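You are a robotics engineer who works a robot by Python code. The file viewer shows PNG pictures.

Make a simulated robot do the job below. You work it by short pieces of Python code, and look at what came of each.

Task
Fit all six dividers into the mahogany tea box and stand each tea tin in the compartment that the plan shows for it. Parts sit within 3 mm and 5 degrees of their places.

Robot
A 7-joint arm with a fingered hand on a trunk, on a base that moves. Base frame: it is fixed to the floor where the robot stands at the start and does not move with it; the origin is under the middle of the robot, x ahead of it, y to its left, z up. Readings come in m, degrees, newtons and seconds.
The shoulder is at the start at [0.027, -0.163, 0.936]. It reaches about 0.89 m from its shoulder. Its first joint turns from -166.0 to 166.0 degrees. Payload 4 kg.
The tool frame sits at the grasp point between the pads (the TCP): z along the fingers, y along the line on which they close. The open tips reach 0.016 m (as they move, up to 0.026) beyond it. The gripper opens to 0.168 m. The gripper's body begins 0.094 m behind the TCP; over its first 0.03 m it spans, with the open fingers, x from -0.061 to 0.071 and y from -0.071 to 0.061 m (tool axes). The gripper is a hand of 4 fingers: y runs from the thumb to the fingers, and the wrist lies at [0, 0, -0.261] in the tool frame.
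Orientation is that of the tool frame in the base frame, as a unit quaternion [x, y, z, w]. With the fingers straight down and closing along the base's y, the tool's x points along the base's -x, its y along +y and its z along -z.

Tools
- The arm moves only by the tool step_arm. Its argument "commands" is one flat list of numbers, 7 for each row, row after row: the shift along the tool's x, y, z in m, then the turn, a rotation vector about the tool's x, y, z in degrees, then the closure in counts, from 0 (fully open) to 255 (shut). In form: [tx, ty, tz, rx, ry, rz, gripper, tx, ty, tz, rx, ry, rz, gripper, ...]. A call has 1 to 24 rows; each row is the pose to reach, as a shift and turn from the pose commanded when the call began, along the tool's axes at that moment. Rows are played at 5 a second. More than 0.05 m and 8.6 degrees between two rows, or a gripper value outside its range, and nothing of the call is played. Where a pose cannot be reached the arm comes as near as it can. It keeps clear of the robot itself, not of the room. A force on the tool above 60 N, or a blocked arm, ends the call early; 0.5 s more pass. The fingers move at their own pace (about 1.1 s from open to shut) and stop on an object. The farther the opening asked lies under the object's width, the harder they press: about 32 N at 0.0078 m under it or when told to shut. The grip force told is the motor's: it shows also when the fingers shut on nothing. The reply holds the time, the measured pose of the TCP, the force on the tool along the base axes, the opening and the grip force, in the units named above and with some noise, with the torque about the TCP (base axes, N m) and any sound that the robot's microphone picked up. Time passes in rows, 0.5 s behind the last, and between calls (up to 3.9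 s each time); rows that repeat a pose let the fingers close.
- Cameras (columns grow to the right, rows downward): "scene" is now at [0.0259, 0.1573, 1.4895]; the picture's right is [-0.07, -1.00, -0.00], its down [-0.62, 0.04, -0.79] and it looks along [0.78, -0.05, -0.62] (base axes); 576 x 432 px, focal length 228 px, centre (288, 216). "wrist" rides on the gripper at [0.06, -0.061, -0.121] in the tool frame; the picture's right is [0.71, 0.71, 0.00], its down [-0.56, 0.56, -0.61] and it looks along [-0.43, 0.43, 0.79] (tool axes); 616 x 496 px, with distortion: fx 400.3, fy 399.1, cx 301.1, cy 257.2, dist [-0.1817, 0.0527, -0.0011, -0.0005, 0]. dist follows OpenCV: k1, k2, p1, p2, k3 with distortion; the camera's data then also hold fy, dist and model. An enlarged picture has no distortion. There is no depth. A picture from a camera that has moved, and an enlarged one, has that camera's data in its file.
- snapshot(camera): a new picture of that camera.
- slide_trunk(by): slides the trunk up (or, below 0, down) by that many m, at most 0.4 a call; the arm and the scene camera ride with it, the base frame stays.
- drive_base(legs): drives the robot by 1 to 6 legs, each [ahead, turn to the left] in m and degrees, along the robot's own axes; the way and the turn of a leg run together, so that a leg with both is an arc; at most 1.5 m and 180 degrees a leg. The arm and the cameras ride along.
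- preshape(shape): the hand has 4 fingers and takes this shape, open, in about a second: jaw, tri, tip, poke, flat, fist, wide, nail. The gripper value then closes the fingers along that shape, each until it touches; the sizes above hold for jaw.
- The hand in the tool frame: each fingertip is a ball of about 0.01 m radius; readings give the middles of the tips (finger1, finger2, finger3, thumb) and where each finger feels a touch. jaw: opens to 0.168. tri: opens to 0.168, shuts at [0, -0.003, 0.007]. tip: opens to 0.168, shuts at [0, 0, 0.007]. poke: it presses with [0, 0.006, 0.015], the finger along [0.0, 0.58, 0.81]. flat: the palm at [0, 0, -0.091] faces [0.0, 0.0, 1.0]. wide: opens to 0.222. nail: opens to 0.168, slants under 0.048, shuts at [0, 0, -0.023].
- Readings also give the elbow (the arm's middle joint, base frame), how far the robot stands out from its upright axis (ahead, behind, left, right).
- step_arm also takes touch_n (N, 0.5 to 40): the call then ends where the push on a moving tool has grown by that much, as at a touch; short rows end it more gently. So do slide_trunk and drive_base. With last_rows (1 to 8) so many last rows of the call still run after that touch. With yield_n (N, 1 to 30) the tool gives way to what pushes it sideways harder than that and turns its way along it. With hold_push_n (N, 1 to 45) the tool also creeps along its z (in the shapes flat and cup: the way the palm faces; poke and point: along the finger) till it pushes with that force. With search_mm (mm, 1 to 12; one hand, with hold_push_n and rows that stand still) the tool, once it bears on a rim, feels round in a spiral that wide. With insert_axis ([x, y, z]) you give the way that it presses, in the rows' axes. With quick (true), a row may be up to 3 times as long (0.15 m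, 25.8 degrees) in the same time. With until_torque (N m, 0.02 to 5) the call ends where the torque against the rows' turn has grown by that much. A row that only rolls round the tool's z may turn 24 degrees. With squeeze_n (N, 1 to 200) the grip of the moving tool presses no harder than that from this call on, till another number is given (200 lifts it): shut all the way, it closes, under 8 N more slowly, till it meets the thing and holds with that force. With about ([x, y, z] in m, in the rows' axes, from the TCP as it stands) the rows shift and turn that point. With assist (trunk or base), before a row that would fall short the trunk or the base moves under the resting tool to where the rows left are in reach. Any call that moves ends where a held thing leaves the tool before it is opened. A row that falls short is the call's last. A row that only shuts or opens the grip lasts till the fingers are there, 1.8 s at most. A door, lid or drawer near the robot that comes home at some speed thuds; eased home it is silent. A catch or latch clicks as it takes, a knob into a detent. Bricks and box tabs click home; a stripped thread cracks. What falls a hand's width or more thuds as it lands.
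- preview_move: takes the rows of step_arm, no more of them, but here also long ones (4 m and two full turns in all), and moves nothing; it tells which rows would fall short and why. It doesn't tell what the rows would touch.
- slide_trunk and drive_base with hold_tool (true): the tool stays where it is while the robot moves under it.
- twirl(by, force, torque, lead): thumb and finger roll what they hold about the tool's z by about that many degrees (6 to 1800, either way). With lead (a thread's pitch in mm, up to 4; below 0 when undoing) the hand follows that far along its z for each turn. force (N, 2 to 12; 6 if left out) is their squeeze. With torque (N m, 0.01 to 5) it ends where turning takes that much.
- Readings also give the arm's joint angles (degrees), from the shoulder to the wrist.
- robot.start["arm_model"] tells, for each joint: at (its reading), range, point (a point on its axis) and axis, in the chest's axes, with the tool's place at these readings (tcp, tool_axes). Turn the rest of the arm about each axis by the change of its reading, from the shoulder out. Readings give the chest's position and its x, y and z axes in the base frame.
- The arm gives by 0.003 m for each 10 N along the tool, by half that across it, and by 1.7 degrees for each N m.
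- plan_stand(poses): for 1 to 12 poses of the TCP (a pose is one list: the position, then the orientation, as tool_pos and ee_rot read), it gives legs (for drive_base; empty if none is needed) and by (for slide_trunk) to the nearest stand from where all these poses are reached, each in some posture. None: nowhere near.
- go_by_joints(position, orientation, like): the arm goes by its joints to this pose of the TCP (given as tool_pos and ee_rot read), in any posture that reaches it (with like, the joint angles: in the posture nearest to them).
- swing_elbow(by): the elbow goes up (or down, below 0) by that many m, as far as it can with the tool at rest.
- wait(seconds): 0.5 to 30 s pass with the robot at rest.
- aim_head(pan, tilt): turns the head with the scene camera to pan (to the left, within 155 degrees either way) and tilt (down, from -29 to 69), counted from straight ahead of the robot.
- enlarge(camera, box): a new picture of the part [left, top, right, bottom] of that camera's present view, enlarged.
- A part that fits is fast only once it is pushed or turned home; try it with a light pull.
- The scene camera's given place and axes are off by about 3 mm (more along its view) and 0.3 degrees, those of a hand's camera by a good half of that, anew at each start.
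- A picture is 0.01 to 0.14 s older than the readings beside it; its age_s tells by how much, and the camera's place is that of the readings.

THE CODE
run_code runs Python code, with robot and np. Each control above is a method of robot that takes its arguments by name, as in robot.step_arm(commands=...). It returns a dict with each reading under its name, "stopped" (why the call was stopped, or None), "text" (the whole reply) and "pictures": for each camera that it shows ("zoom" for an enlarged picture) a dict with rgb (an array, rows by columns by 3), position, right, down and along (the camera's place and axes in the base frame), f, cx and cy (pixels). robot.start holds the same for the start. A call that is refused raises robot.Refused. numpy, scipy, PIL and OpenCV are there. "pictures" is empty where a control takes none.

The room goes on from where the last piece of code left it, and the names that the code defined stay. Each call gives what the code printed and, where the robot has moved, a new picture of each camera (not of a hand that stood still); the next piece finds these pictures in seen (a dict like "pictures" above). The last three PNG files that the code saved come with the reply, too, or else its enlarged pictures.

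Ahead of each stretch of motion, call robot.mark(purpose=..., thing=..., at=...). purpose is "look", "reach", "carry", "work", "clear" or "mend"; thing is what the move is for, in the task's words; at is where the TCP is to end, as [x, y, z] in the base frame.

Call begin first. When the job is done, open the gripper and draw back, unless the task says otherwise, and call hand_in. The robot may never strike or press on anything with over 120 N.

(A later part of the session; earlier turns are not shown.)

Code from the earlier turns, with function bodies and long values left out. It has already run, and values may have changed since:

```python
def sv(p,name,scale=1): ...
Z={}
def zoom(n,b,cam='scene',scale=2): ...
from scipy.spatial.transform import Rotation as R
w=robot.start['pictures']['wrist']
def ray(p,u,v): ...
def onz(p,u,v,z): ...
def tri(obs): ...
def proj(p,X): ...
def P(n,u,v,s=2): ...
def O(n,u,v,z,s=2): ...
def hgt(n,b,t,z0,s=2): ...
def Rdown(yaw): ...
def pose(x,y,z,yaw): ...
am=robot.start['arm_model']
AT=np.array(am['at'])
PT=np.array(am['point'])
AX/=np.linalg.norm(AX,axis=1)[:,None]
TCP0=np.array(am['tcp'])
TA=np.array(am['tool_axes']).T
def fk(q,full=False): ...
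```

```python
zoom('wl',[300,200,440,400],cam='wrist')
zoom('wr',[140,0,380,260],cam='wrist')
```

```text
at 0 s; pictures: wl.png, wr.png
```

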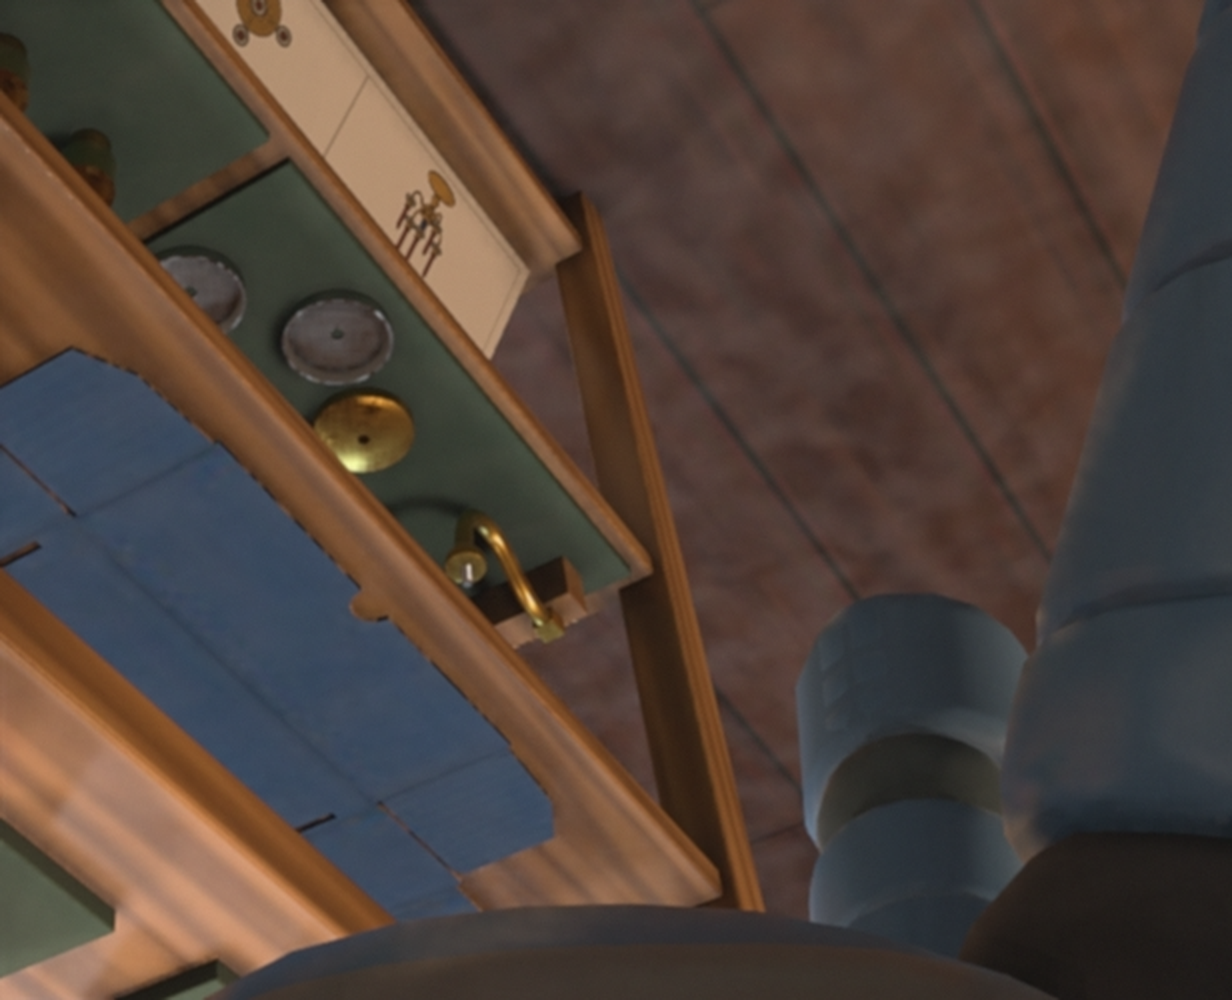

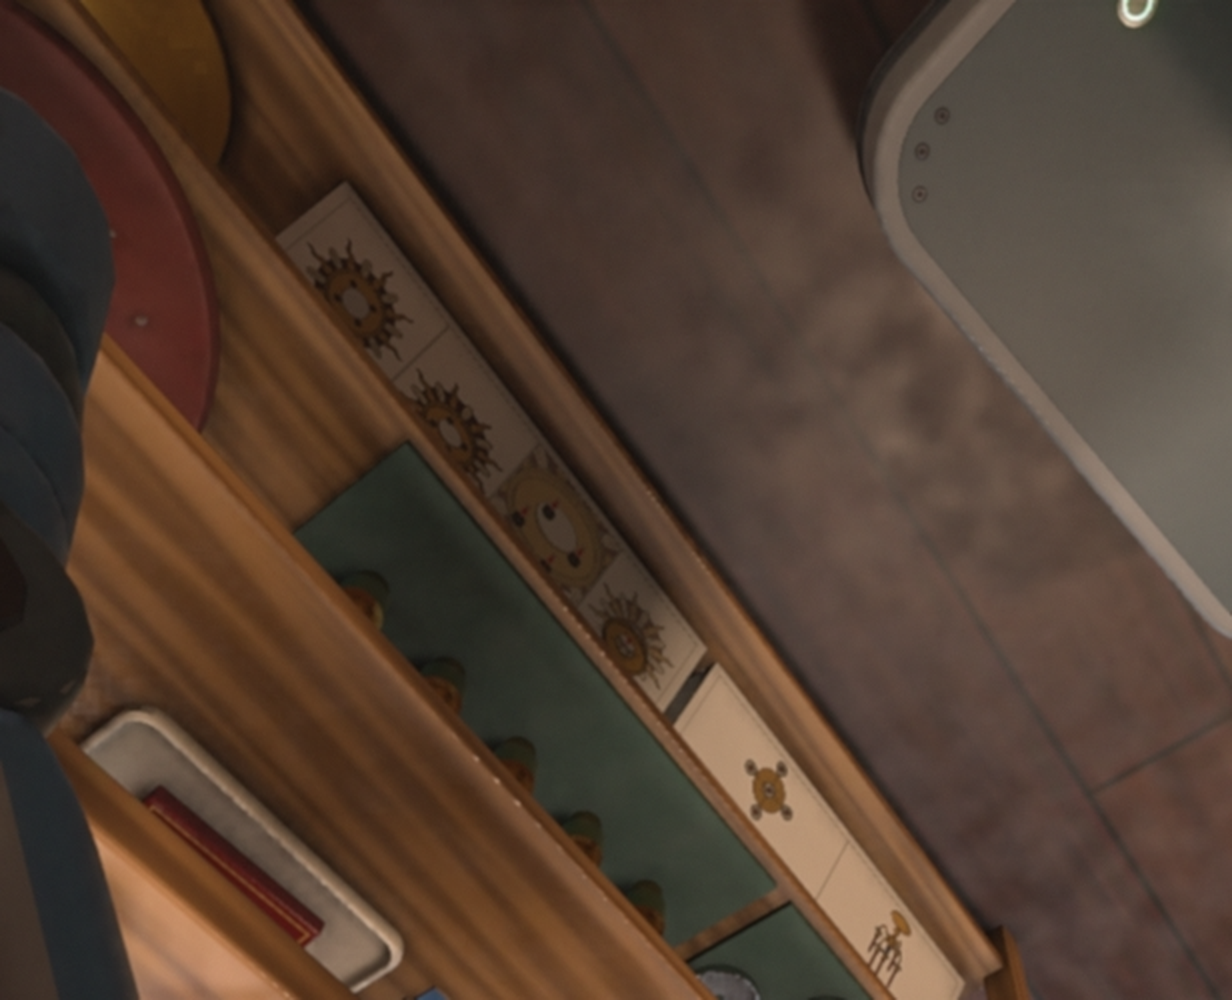

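```python
th=np.radians(-10);nT=np.array([np.cos(th),np.sin(th),0]);tT=np.array([-np.sin(th),np.cos(th),0])
for nm,a,b in [('low',(582,248),(557,767)),('mid',(652,571),(494,565)),('up',(722,893),(435,383)),('leg',(581,192),(563,812))]:
    X,e=tri([P('wl',*a),P('legL',*b)]);print(nm,X,e,'n',X@nT)
for n,q in [('legL',(280,141)),('legL',(1100,213)),('rest',(900,545)),('base',(1100,150))]:
    X=O(n,*q,0.84);print(X,X@nT)
for q in [(0,447),(955,568)]:
    X=O('base',*q,0.10);print(X,X@nT)
# base outline
for z in (0.2,0.24,0.28):
    print(z,[O('wb',*q,z)[:2] for q in [(152,230),(215,385),(430,650),(660,905),(745,943),(900,850),(300,0)]])
```

```text
low [0.6164 0.4137 0.0712] [0.0003225840852661044, 0.00032258408526607176] n 0.5351859659537398
mid [0.6167 0.4133 0.3901] [0.0008239589082304295, 0.0008239589082302971] n 0.535563170044864
up [0.6162 0.4136 0.609 ] [0.0005662345354386864, 0.000566234535438824] n 0.5350488380008575
leg [0.6088 0.417  0.005 ] [0.0007163461280513062, 0.0007163461280511626] n 0.5271194828992521
[0.6096 0.4493 0.84  ] 0.5222924672640715
[0.536  0.0356 0.84  ] 0.5216875713372137
[ 0.4353 -0.5791  0.84  ] 0.5292235318699535
[ 0.4449 -0.4781  0.84  ] 0.5211821451100073
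[0.6106 0.3942 0.1   ] 0.5328380048401238
[ 0.4144 -0.6694  0.1   ] 0.5243589464068931
0.2 [array([ 0.2346, -0.2185]), array([ 0.2551, -0.1557]), array([0.2583, 0.0015]), array([0.2534, 0.1867]), array([0.2338, 0.2358]), array([0.1505, 0.2483]), array([ 0.1389, -0.2345])]
0.24 [array([ 0.2328, -0.2231]), array([ 0.2524, -0.1628]), array([ 0.2555, -0.0121]), array([0.2508, 0.1656]), array([0.2321, 0.2126]), array([0.1521, 0.2246]), array([ 0.141 , -0.2384])]
0.28 [array([ 0.231 , -0.2276]), array([ 0.2498, -0.17  ]), array([ 0.2527, -0.0257]), array([0.2483, 0.1444]), array([0.2303, 0.1894]), array([0.1538, 0.2009]), array([ 0.1432, -0.2423])]
at 0 s; pictures: none, as the robot has not moved
```

```python
zoom('box0',[294,170,374,230]); zoom('tinsA',[318,200,390,254]); zoom('tinsB',[358,204,430,272])
import os
for f in ('box0','tinsA','tinsB'): os.remove(f+'.png')
def show(r,keys=('time','stopped','tool_pos','ee_rot','contact_force','ft_torque','grip_width','grip_force','joint angles','robot x, y, heading','chest position','trunk travel left (down, up)')):
    print(' | '.join(f'{k}: {r.get(k)}' for k in keys if k in r))
robot.mark(purpose='reach',thing='long divider',at=[0.46,-0.28,1.14])
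r=robot.slide_trunk(by=0.09);show(r)
r=robot.drive_base(legs=[[0.133,14],[0.133,-24.1]]);print(r['text'])
print('n,t',np.array(r['robot x, y, heading'][:2])@nT[:2],np.array(r['robot x, y, heading'][:2])@tT[:2])
```

```text
time: 1.6 | stopped: None | tool_pos: [0.2512, -0.2684, 1.1451] | ee_rot: [0.0, 1.0, -0.002, 0.0] | contact_force: [-0.6, 1.1, -0.1] | ft_torque: [0.0, -0.02, 0.01] | grip_width: 0.168 | grip_force: 0.1 | joint angles: [102.7, -69.2, -13.6, 103.0, -30.3, 90.5, -93.2] | robot x, y, heading: [0.0019, 0.0034, 0.1] | chest position: [0.0003, 0.0001, 1.1032] | trunk travel left (down, up): [-0.59, 0.0]
time: 4.4
tool_pos: [0.4638, -0.288, 1.1451]
ee_rot: [0.09, 0.996, -0.001, 0.0]
contact_force: [-0.1, 0.9, 0.2]
ft_torque: [-0.01, -0.02, 0.01]
grip_width: 0.168
grip_force: 0.1
shape: jaw
fingertips: [[0.092, -0.0001, 0.0068], [0.0004, 0.0937, 0.0065], [-0.0929, -0.0003, 0.0066], [-0.0002, -0.0933, 0.0065]]
joint angles: [101.2, -67.2, -14.4, 104.3, -30.7, 90.2, -93.4]
elbow: [0.2403, -0.1246, 1.369]
trunk travel left (down, up): [-0.59, 0.0]
robot x, y, heading: [0.265, 0.0168, -10.2]
stands out: [0.357, 0.259, 0.267, 0.374]
chest position: [0.2643, 0.0203, 1.1054]
chest axes: [[0.984, -0.1782, -0.0001], [0.1782, 0.984, 0.0001], [0.0001, -0.0001, 1.0]]
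head pan, tilt: [-3.8, 38.3]
n,t 0.2580567651634307 0.06256153733234164
at 4 s; pictures: scene, wrist, 030_zoom.png, 031_zoom.png, 032_zoom.png
```

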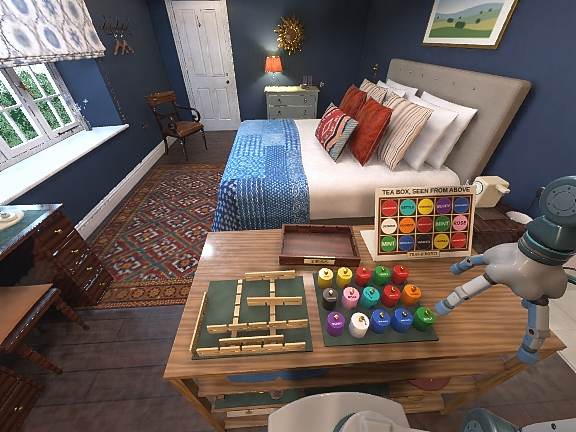

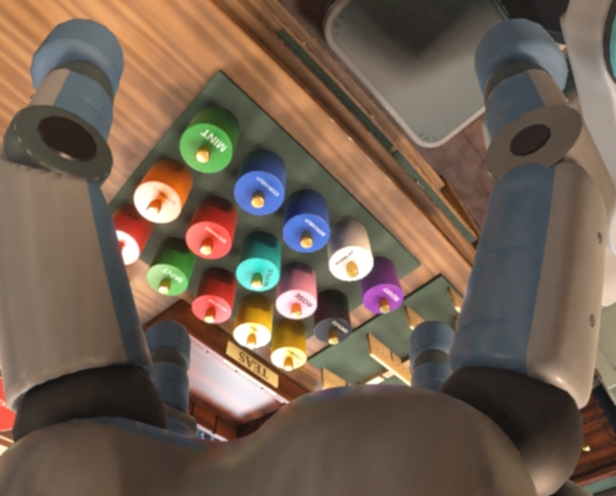

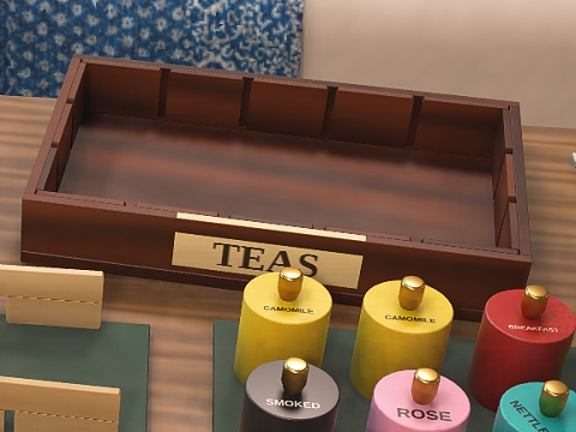

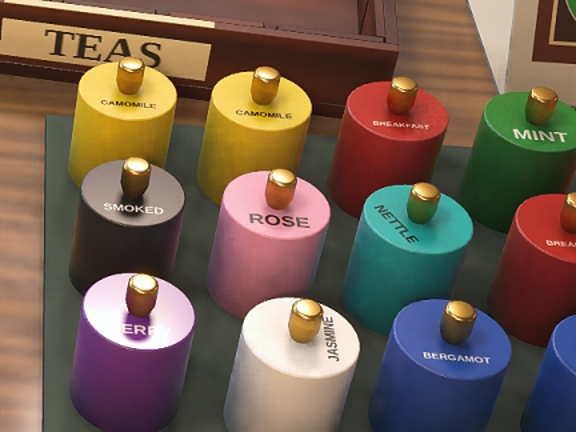

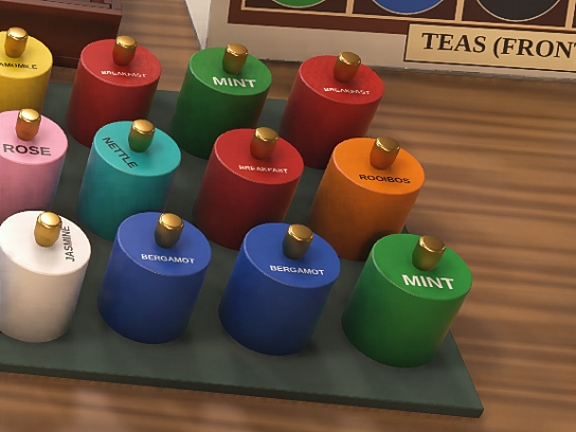

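```python
S1pic=seen['scene'];W1pic=seen['wrist']
zoom('dA',[184,290,280,362]);zoom('dB',[224,262,320,334]);zoom('bx',[270,208,366,280])
print({k:v for k,v in Z['bx'].items() if k!='rgb'})
```

```text
{'position': array([0.3171, 0.1706, 1.5795]), 'right': array([-0.2427, -0.9701, -0.0001]), 'down': array([-0.6008,  0.1504, -0.7851]), 'along': array([ 0.7617, -0.1905, -0.6193]), 'f': 1368.6, 'cx': 108.0, 'cy': 48.0, 'age_s': 0.09}
at 4 s; pictures: dA.png, dB.png, bx.png
```

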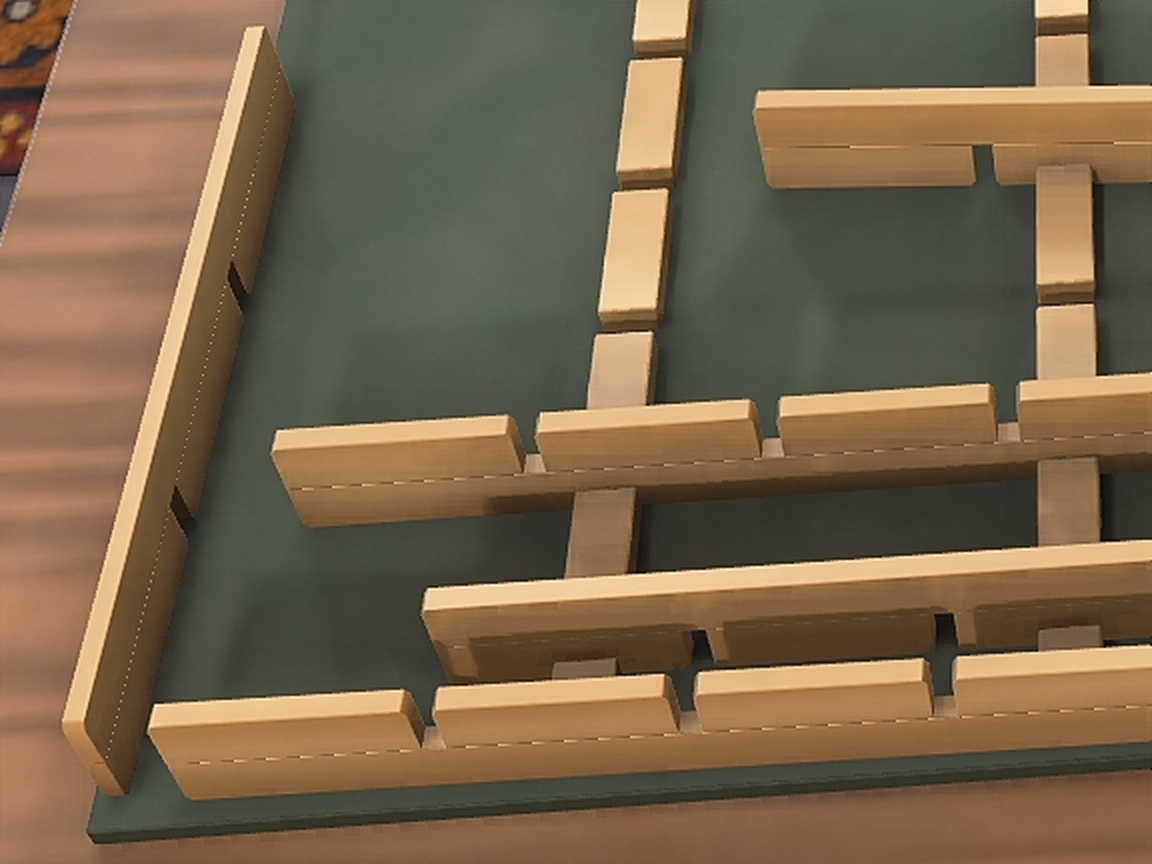

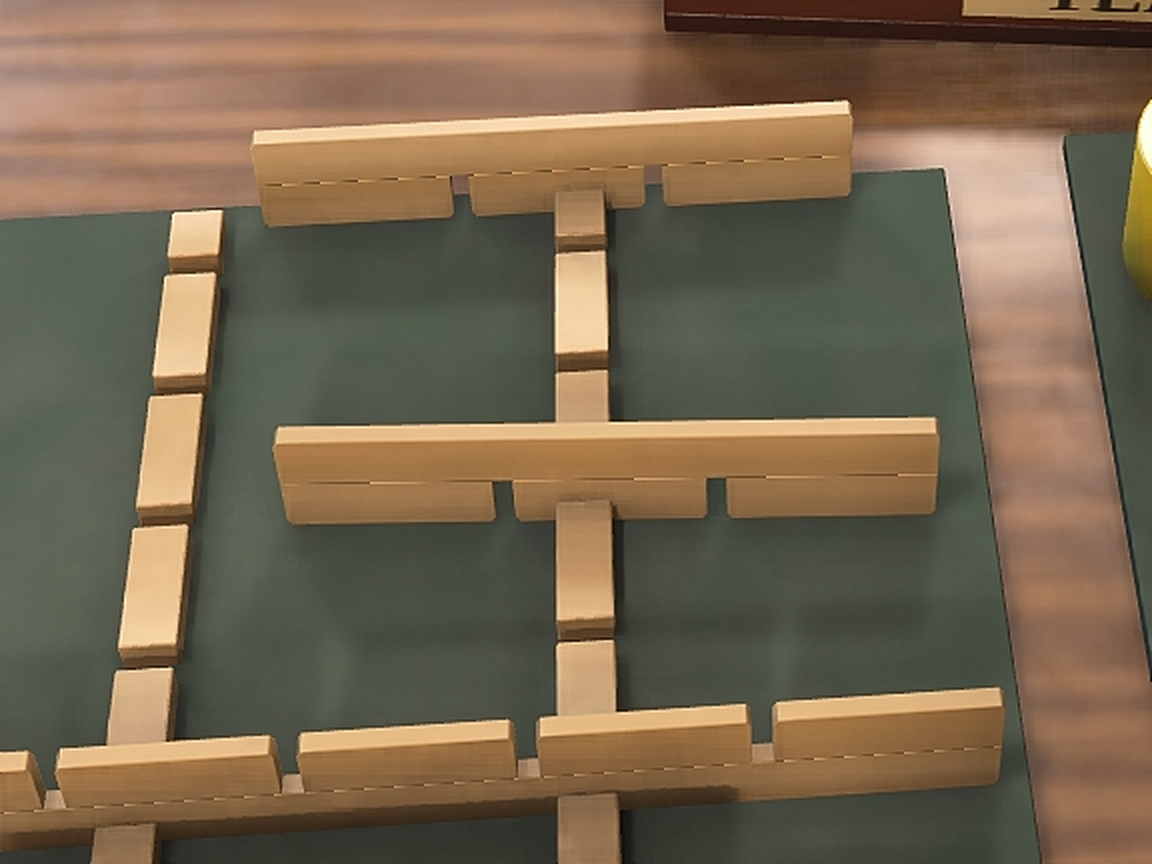

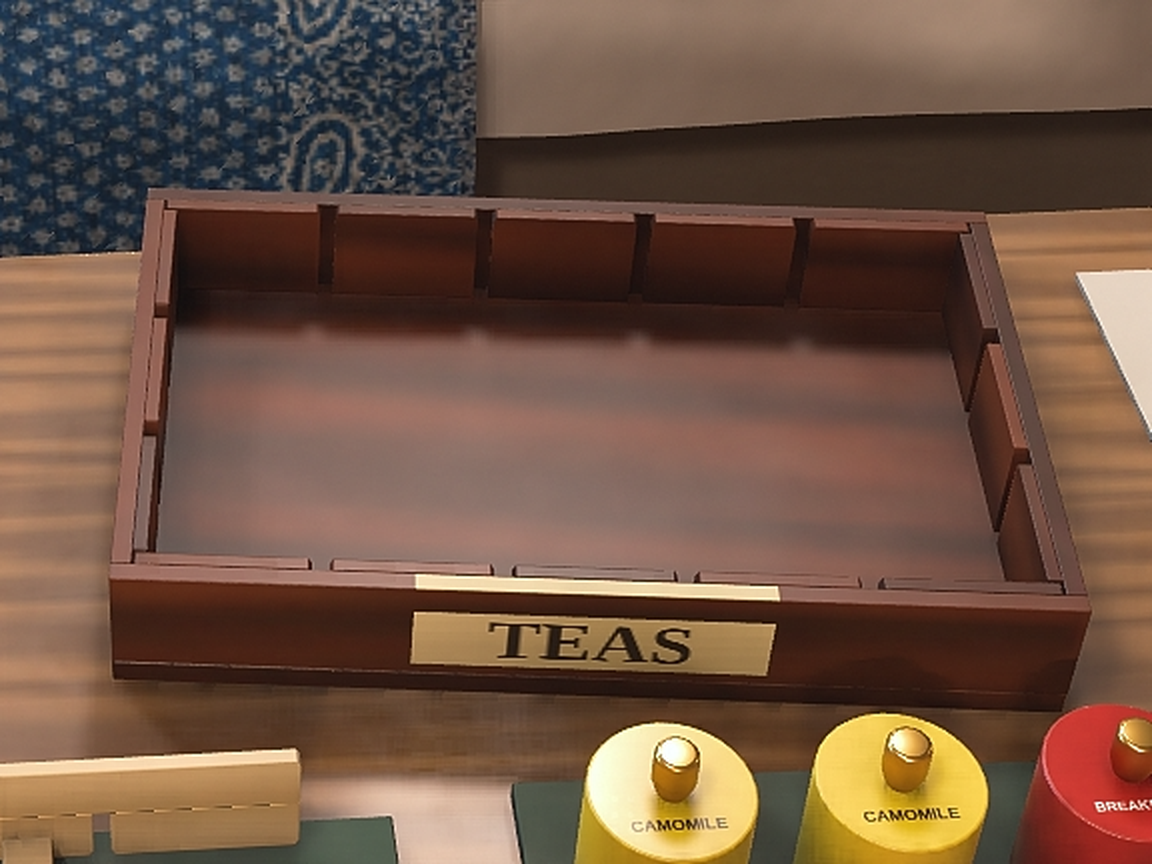

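```python
for nm,a,b in [('FL',(109,403),(110,577)),('FR',(957,506),(1091,611)),('BR',(938,243),(985,212)),('BL',(199,163),(148,187)),('FLb',(107,511),(113,679))]:
    X,e=tri([P('box',*a),P('bx',*b)]);print(nm,X,np.round(e,4), O('bx',*b,0.892 if nm!='FLb' else 0.84),O('box',*a,0.892 if nm!='FLb' else 0.84))
zd=0.8877
D={}
for n,(im,a,im2,b) in dict(L1=('dA',(153,711),'dA',(1150,656)),S1=('dA',(424,599),'dA',(1150,550)),L2=('dA',(275,440),'dB',(1002,696)),S2=('dB',(276,434),'dB',(937,425)),S3=('dB',(253,137),'dB',(851,107)),S4=('dA',(73,722),'dA',(255,28))).items():
    A=O(im,*a,zd);B=O(im2,*b,zd);print(n,A,B,(A+B)/2,np.linalg.norm(A-B),np.degrees(np.arctan2(*(B-A)[1::-1])),'n',A@nT,B@nT)
print(O('dA',155,703,zd)-O('dA',152,721,zd), O('dA',64,722,zd)-O('dA',83,722,zd),O('dB',600,421,zd)-O('dB',600,437,zd))
for q in [(575,490),(603,335),(600,316),(612,192),(618,175),(629,60)]: print(O('dA',*q,0.858)@nT)
zoom('dC',[236,310,320,373]);zoom('tA',[310,258,394,321]);zoom('tB',[362,258,446,341])
```

```text
FL [0.9248 0.0549 0.8881] [0.0002 0.0002] [0.9213 0.0558 0.892 ] [0.919  0.0553 0.892 ]
FR [ 0.8289 -0.253   0.8921] [0.0003 0.0003] [ 0.829  -0.2527  0.892 ] [ 0.8293 -0.2534  0.892 ]
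BR [ 1.0257 -0.314   0.8874] [0.0002 0.0002] [ 1.0209 -0.3105  0.892 ] [ 1.0182 -0.3107  0.892 ]
BL [ 1.1233 -0.0046  0.8839] [0.0012 0.0012] [ 1.1136 -0.0013  0.892 ] [ 1.109  -0.0037  0.892 ]
FLb [0.9263 0.0545 0.8343] [0.0005 0.0005] [0.9215 0.0559 0.84  ] [0.9185 0.0549 0.84  ]
L1 [0.643  0.3538 0.8877] [0.5981 0.1244 0.8877] [0.6206 0.2391 0.8877] 0.23374651148838554 -101.0709180254827 n 0.5718162567807025 0.5674475444665509
S1 [0.6534 0.2918 0.8877] [0.622  0.1191 0.8877] [0.6377 0.2055 0.8877] 0.17550984132031733 -100.29898364164599 n 0.5927970285634142 0.5918811786735835
L2 [0.702  0.3278 0.8877] [0.6477 0.0256 0.8877] [0.6749 0.1767 0.8877] 0.30708748253586565 -100.18645484438 n 0.6344189670357485 0.63341962907068
S2 [0.7687 0.1998 0.8877] [0.7264 0.0193 0.8877] [0.7476 0.1095 0.8877] 0.185348355243912 -103.18301152795135 n 0.7223501690723498 0.7120586163700519
S3 [0.8727 0.1959 0.8877] [0.8389 0.0134 0.8877] [0.8558 0.1046 0.8877] 0.18564082345150865 -100.50428797555509 n 0.8254715452469806 0.8238376513170107
S4 [0.6451 0.3718 0.8877] [0.8259 0.3367 0.8877] [0.7355 0.3542 0.8877] 0.18421312976665333 -10.983440437767696 n 0.5707039896195453 0.7548899843264472
[ 0.0039 -0.0004  0.    ] [0.0011 0.0043 0.    ] [ 0.0049 -0.001  -0.    ]
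0.6308054534679028
0.6722434797051084
0.6777098915238376
0.714327778579896
0.7194799451889508
0.7564314969664632
at 4 s; pictures: dC.png, tA.png, tB.png
```

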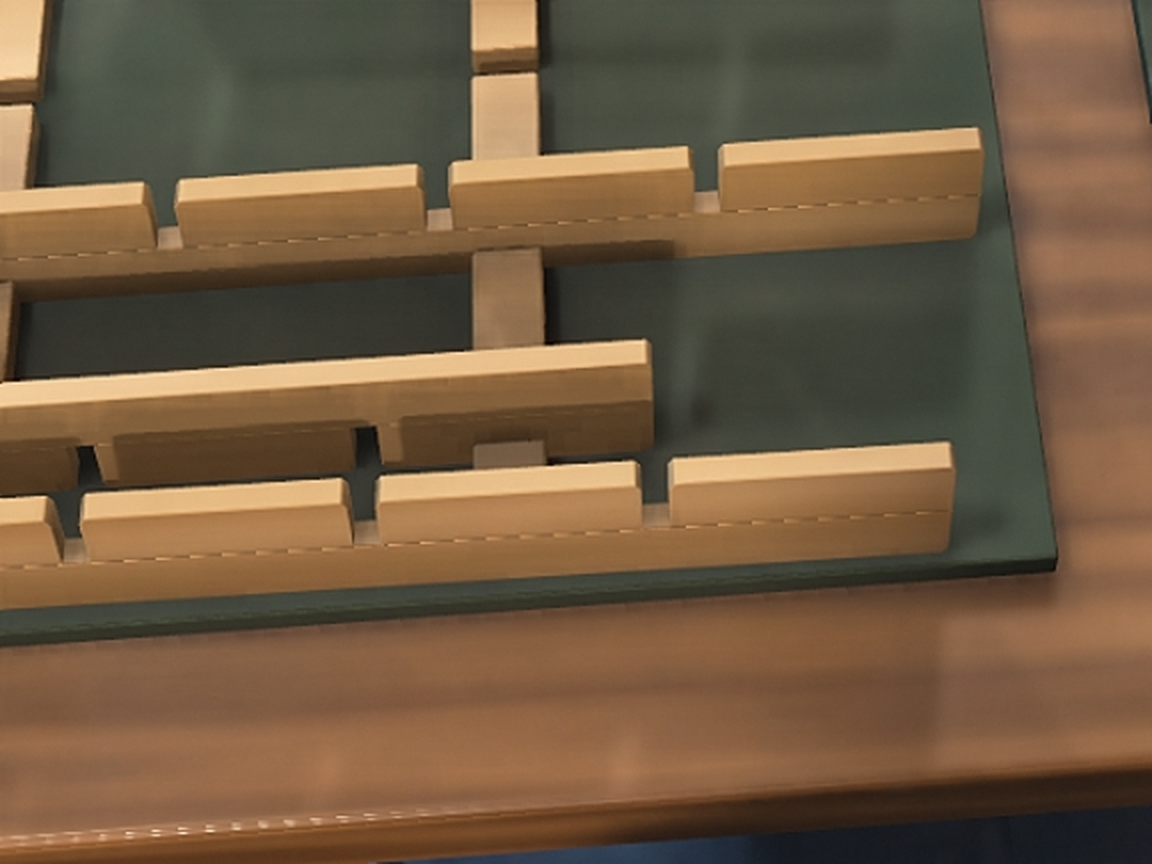

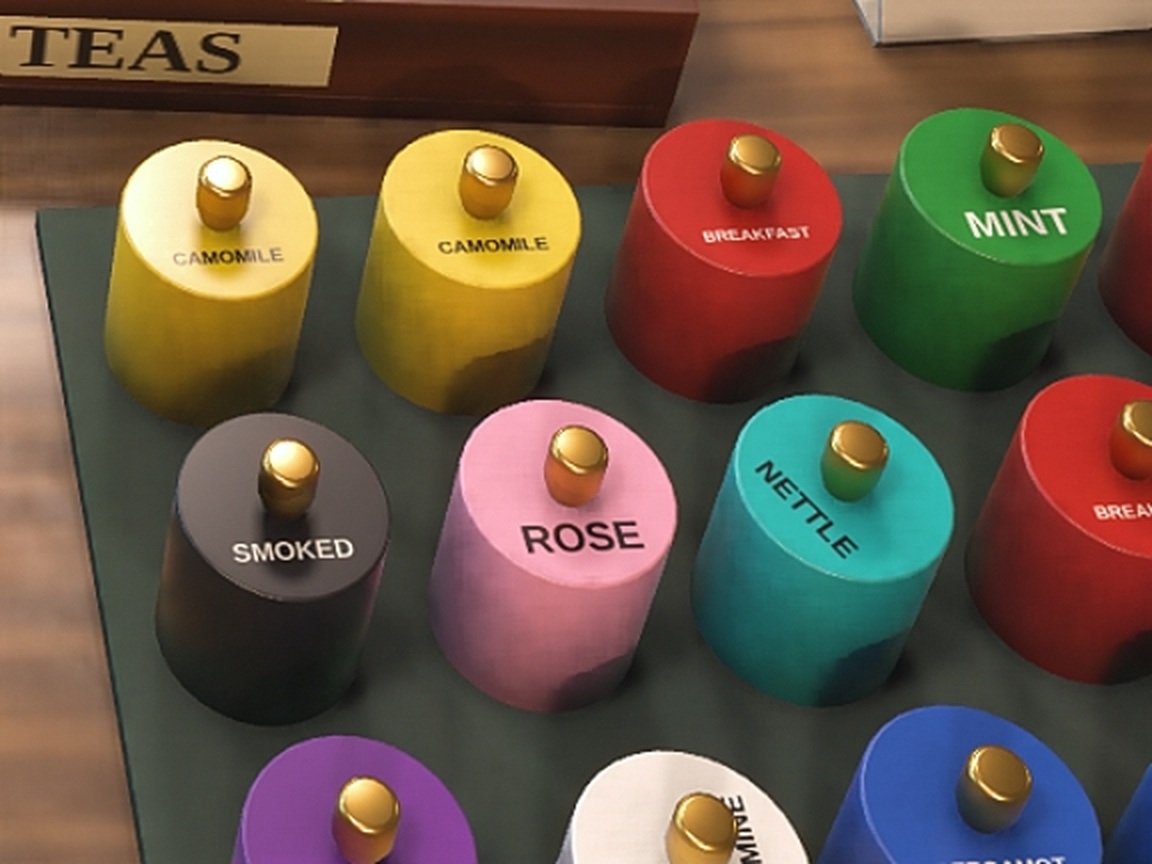

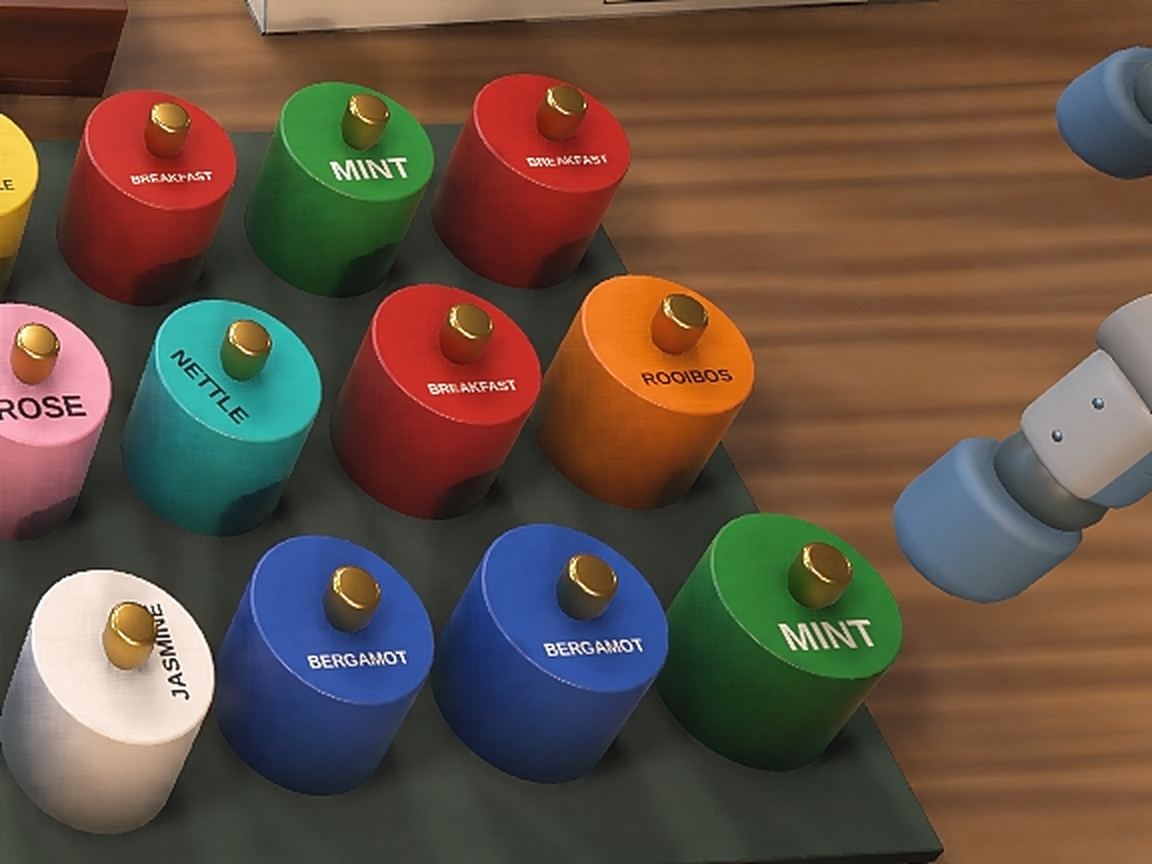

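```python
zoom('tC',[312,290,396,353]);zoom('w1a',[110,60,310,260],cam='wrist');zoom('w1b',[230,190,470,400],cam='wrist')
print({k:v for k,v in Z['w1a'].items() if k!='rgb'})
```

```text
{'position': array([ 0.3928, -0.338 ,  1.2651]), 'right': array([-0.5695,  0.822 ,  0.0001]), 'down': array([0.6485, 0.4491, 0.6146]), 'along': array([ 0.5051,  0.3501, -0.7889]), 'f': 916.5, 'cx': 535.7, 'cy': 493.4, 'age_s': 0.087}
at 4 s; pictures: tC.png, w1a.png, w1b.png
```

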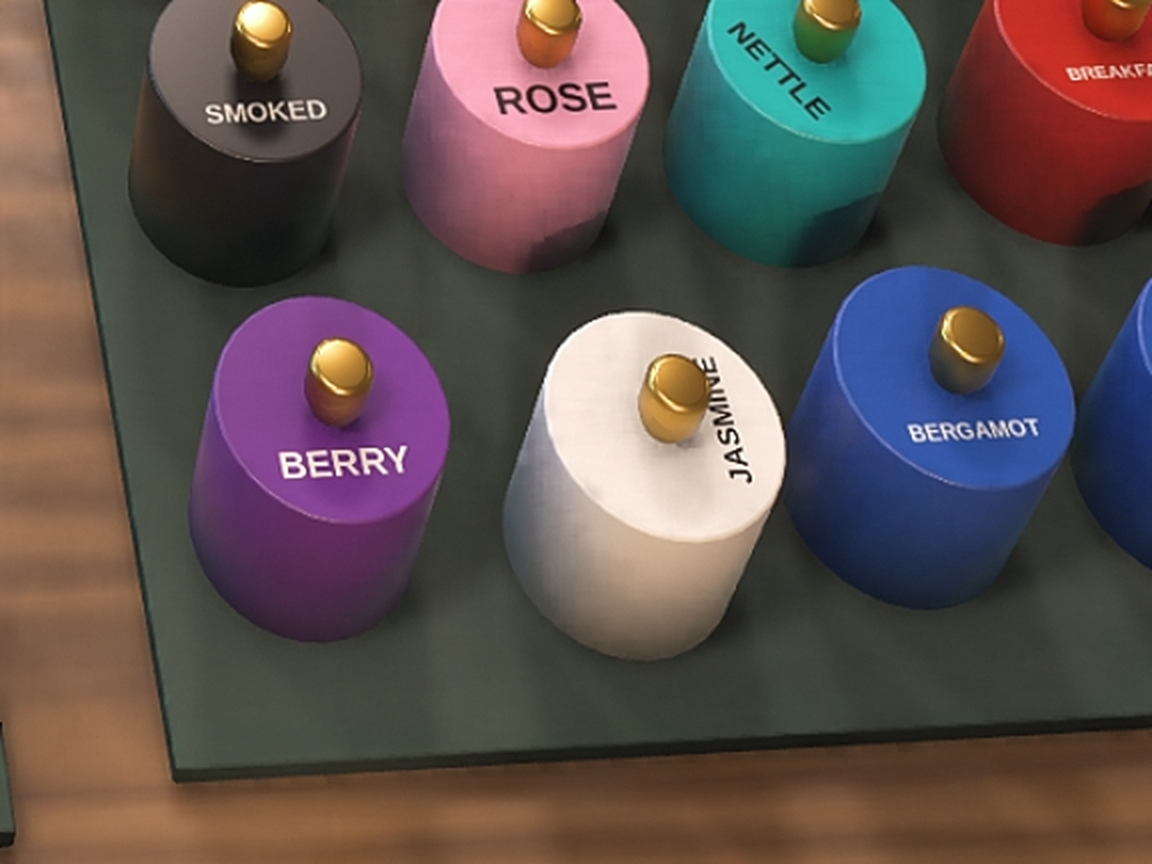

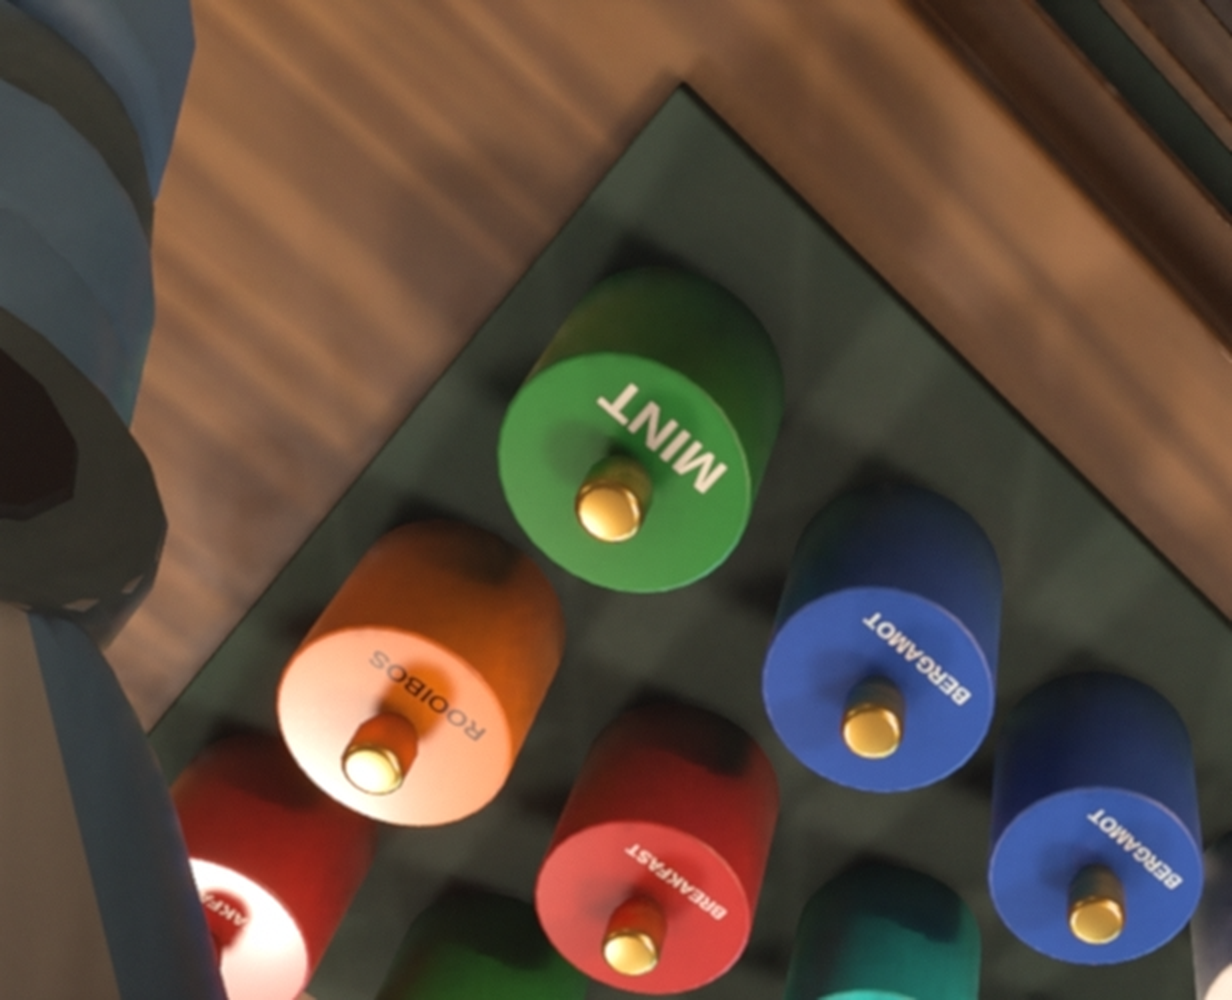

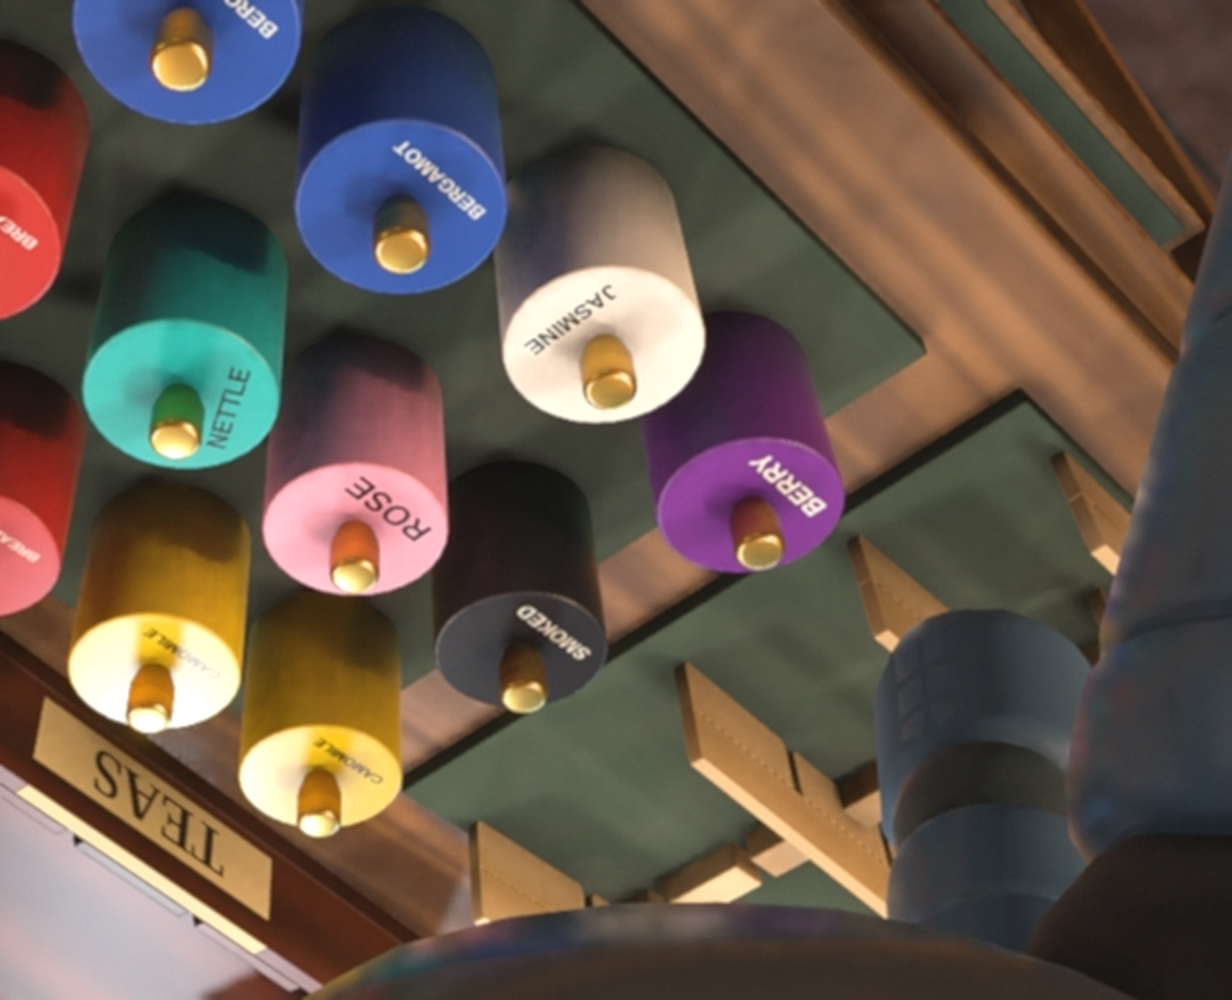

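```python
from scipy.optimize import least_squares
OBS=[]  # (pic name, point name, u, v) in 2x pixels
def add(n,**kw):
    for k,(u,v) in kw.items(): OBS.append((n,k,u/2,v/2))
add('tA',k_cam1=(226,175),k_cam2=(491,163),k_bf1=(755,154),k_mint1=(1015,143),k_smoked=(290,459),k_rose=(578,446),k_nettle=(859,442),k_berry=(369,801),k_berg1=(1000,770),m_BL=(37,211))
add('tB',k_bf1=(170,118),k_mint1=(368,109),k_bf2=(565,100),k_rose=(38,341),k_nettle=(249,337),k_bf3=(470,322),k_rooibos=(685,311),k_jasmine=(132,622),k_berg1=(355,586),k_berg2=(592,574),k_mint2=(827,563),m_FR=(943,850))
add('tC',k_berry=(341,364),k_jasmine=(677,379),k_berg1=(972,332),m_FL=(174,768))
add('w1a',k_mint2=(608,511),k_rooibos=(372,767),k_berg2=(872,731),k_bf3=(631,951),k_berg1=(1096,919),m_FR=(682,89))
add('w1b',k_berg2=(180,65),k_berg1=(401,249),k_jasmine=(610,386),k_berry=(760,551),k_nettle=(175,439),k_rose=(355,575),k_smoked=(524,696),k_cam2=(149,718),k_cam1=(319,823),m_FL=(925,353),m_dFR=(1023,400),p_lblTL=(270,919),p_lblBL=(271,858),p_lblBR=(46,698),p_lblTR=(33,757))
add('t0',k_smoked=(274,73),k_rose=(565,98),k_nettle=(852,125),k_berry=(286,308),k_jasmine=(613,359),k_berg1=(920,364),m_FL=(86,686))
add('box',k_cam1=(557,528),k_cam2=(759,543),k_bf1=(967,559),k_smoked=(565,680),k_rose=(784,697),k_nettle=(998,718),b_FL=(109,403),b_FR=(957,506),b_BR=(938,243),b_BL=(199,163),p_lblTL=(364,459),p_lblBL=(359,513),p_lblTR=(678,498),p_lblBR=(669,553),m_BL=(428,604),m_dBR=(322,613))
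add('bx',b_FL=(110,577),b_FR=(1091,611),b_BR=(985,212),b_BL=(148,187),p_lblTL=(414,612),p_lblBL=(411,663),p_lblTR=(776,624),p_lblBR=(768,676),k_cam1=(677,753),k_cam2=(909,743),m_BL=(513,784),m_dBR=(391,817))
add('w0',k_berry=(630,808),m_FL=(927,523),m_dFR=(1050,580))
add('dC',m_dFR=(1056,557));add('dA',m_dFL=(88,829));add('div1',m_dFL=(55,671));add('dB',m_dBR=(943,169))
def camtype(n): return 'w' if n.startswith('w') else 's'
CAL={'s':np.zeros(6),'w':np.zeros(6)}
def corr(p,e):
    Rc=np.stack([p['right'],p['down'],p['along']],1)
    U,_,Vt=np.linalg.svd(Rc);Rc=U@Vt
    R2=Rc@R.from_rotvec(e[3:]).as_matrix()
    q=dict(p);q['position']=np.array(p['position'])+Rc@e[:3];q['right'],q['down'],q['along']=R2.T
    return q
def vkey(n): return tuple(np.round(Z[n]['position'],3))
def BA(verbose=True):
    names=sorted({o[1] for o in OBS});views=sorted({vkey(o[0]) for o in OBS})
    zg={'k':0.922,'m':0.846,'b':0.892}
    X0=[]
    for k in names:
        ob=[(Z[n],u,v) for n,kk,u,v in OBS if kk==k]
        X0.append(onz(*ob[0],zg[k[0]]) if k[0] in zg else tri(ob)[0])
    nv=len(views)
    x0=np.r_[np.zeros(12),[zg[g] for g in 'kmb'],np.zeros(6*nv),np.ravel(X0)]
    def un(x): return x[:6],x[6:12],dict(zip('kmb',x[12:15])),x[15:15+6*nv].reshape(-1,6),x[15+6*nv:].reshape(-1,3)
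    def res(x):
        es,ew,zz,ev,X=un(x);out=[];cams={}
        for n,k,u,v in OBS:
            if n not in cams: cams[n]=corr(Z[n],(es if camtype(n)=='s' else ew)+ev[views.index(vkey(n))])
            out+=list((proj(cams[n],X[names.index(k)])[0]-[u,v])/0.7)
        for i,k in enumerate(names):
            if k[0] in zz: out.append((X[i,2]-zz[k[0]])/0.0001)
        out+=list(es/np.array([.002,.002,.004,.004,.004,.004]))+list(ew/np.array([.0012,.0012,.002,.002,.002,.002]))
        out+=list((ev/np.array([.0003]*3+[.0005]*3)).ravel())
        return np.array(out)
    s=least_squares(res,x0,x_scale=0.001,loss='soft_l1',f_scale=2)
    es,ew,zz,ev,X=un(s.x);CAL['s']=es;CAL['w']=ew
    C=np.linalg.inv(s.jac.T@s.jac);sd=np.sqrt(np.diag(C))
    rr=res(s.x)[:2*len(OBS)].reshape(-1,2)*0.7
    if verbose:
        print('es',es,'sd',sd[:6]);print('ew',ew,'sd',sd[6:12]);print(zz,sd[12:15]);print('rms px',rr.std())
        for o,e in zip(OBS,rr):
            if np.abs(e).max()>1.3: print(o,e)
    return dict(zip(names,X)),zz,dict(zip(names,sd[15+6*nv:].reshape(-1,3)))
PTS,ZZ,SD=BA()
for k,v in PTS.items(): print(k,v,SD[k])
```

```text
es [-0.0004  0.0024 -0.0006  0.0022 -0.0025  0.0004] sd [0.0017 0.0016 0.002  0.0014 0.0018 0.0015]
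ew [-0.0004  0.0005 -0.0008  0.0021 -0.      0.0014] sd [0.0011 0.0011 0.0017 0.0015 0.0017 0.0014]
{'k': np.float64(0.9192208831720606), 'm': np.float64(0.8432677157300112), 'b': np.float64(0.8879343579711751)} [0.0019 0.002  0.0024]
rms px 0.40384041503503043
('w1b', 'k_jasmine', 305.0, 193.0) [-0.2666  1.9118]
('t0', 'm_FL', 43.0, 343.0) [-0.1856 -1.3342]
b_BL [ 1.1187 -0.0003  0.8879] [0.0031 0.0021 0.0024]
b_BR [ 1.0255 -0.3104  0.8879] [0.0027 0.002  0.0024]
b_FL [0.9251 0.0578 0.8879] [0.0026 0.0019 0.0024]
b_FR [ 0.8328 -0.2524  0.8879] [0.0021 0.0017 0.0024]
k_berg1 [ 0.5945 -0.1917  0.9192] [0.0015 0.0014 0.0019]
k_berg2 [ 0.581  -0.2603  0.9192] [0.0014 0.0013 0.0019]
k_berry [ 0.6215 -0.0542  0.9192] [0.0016 0.0015 0.0019]
k_bf1 [ 0.761  -0.224   0.9192] [0.0017 0.0015 0.0019]
k_bf2 [ 0.7345 -0.361   0.9192] [0.0017 0.0016 0.0019]
k_bf3 [ 0.6641 -0.2765  0.9192] [0.0015 0.0014 0.0019]
k_cam1 [ 0.7884 -0.0866  0.9192] [0.0018 0.0016 0.0019]
k_cam2 [ 0.7751 -0.1553  0.9192] [0.0017 0.0015 0.0019]
k_jasmine [ 0.6003 -0.1235  0.9192] [0.0015 0.0014 0.0019]
k_mint1 [ 0.7477 -0.2923  0.9192] [0.0016 0.0015 0.0019]
k_mint2 [ 0.5676 -0.3293  0.9192] [0.0014 0.0013 0.0019]
k_nettle [ 0.6764 -0.2051  0.9192] [0.0015 0.0014 0.0019]
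k_rooibos [ 0.6509 -0.3457  0.9192] [0.0015 0.0014 0.0019]
k_rose [ 0.6914 -0.1391  0.9192] [0.0016 0.0015 0.0019]
k_smoked [ 0.7052 -0.0704  0.9192] [0.0017 0.0015 0.0019]
m_BL [ 0.8442 -0.059   0.8433] [0.0019 0.0017 0.002 ]
m_FL [ 0.5798 -0.0074  0.8432] [0.0016 0.0015 0.002 ]
m_FR [ 0.5115 -0.356   0.8433] [0.0014 0.0014 0.002 ]
m_dBR [ 0.8415 -0.0167  0.8433] [0.002  0.0018 0.002 ]
m_dFL [0.6397 0.3812 0.8433] [0.002  0.0022 0.002 ]
m_dFR [0.5761 0.0314 0.8433] [0.0016 0.0016 0.002 ]
p_lblBL [ 0.8951 -0.0397  0.8509] [0.0021 0.0018 0.0022]
p_lblBR [ 0.8594 -0.1548  0.8525] [0.002  0.0016 0.0022]
p_lblTL [ 0.8943 -0.0393  0.8777] [0.0021 0.0018 0.0021]
p_lblTR [ 0.8608 -0.1549  0.8773] [0.002  0.0016 0.0021]
at 4 s; pictures: none, as the robot has not moved
```

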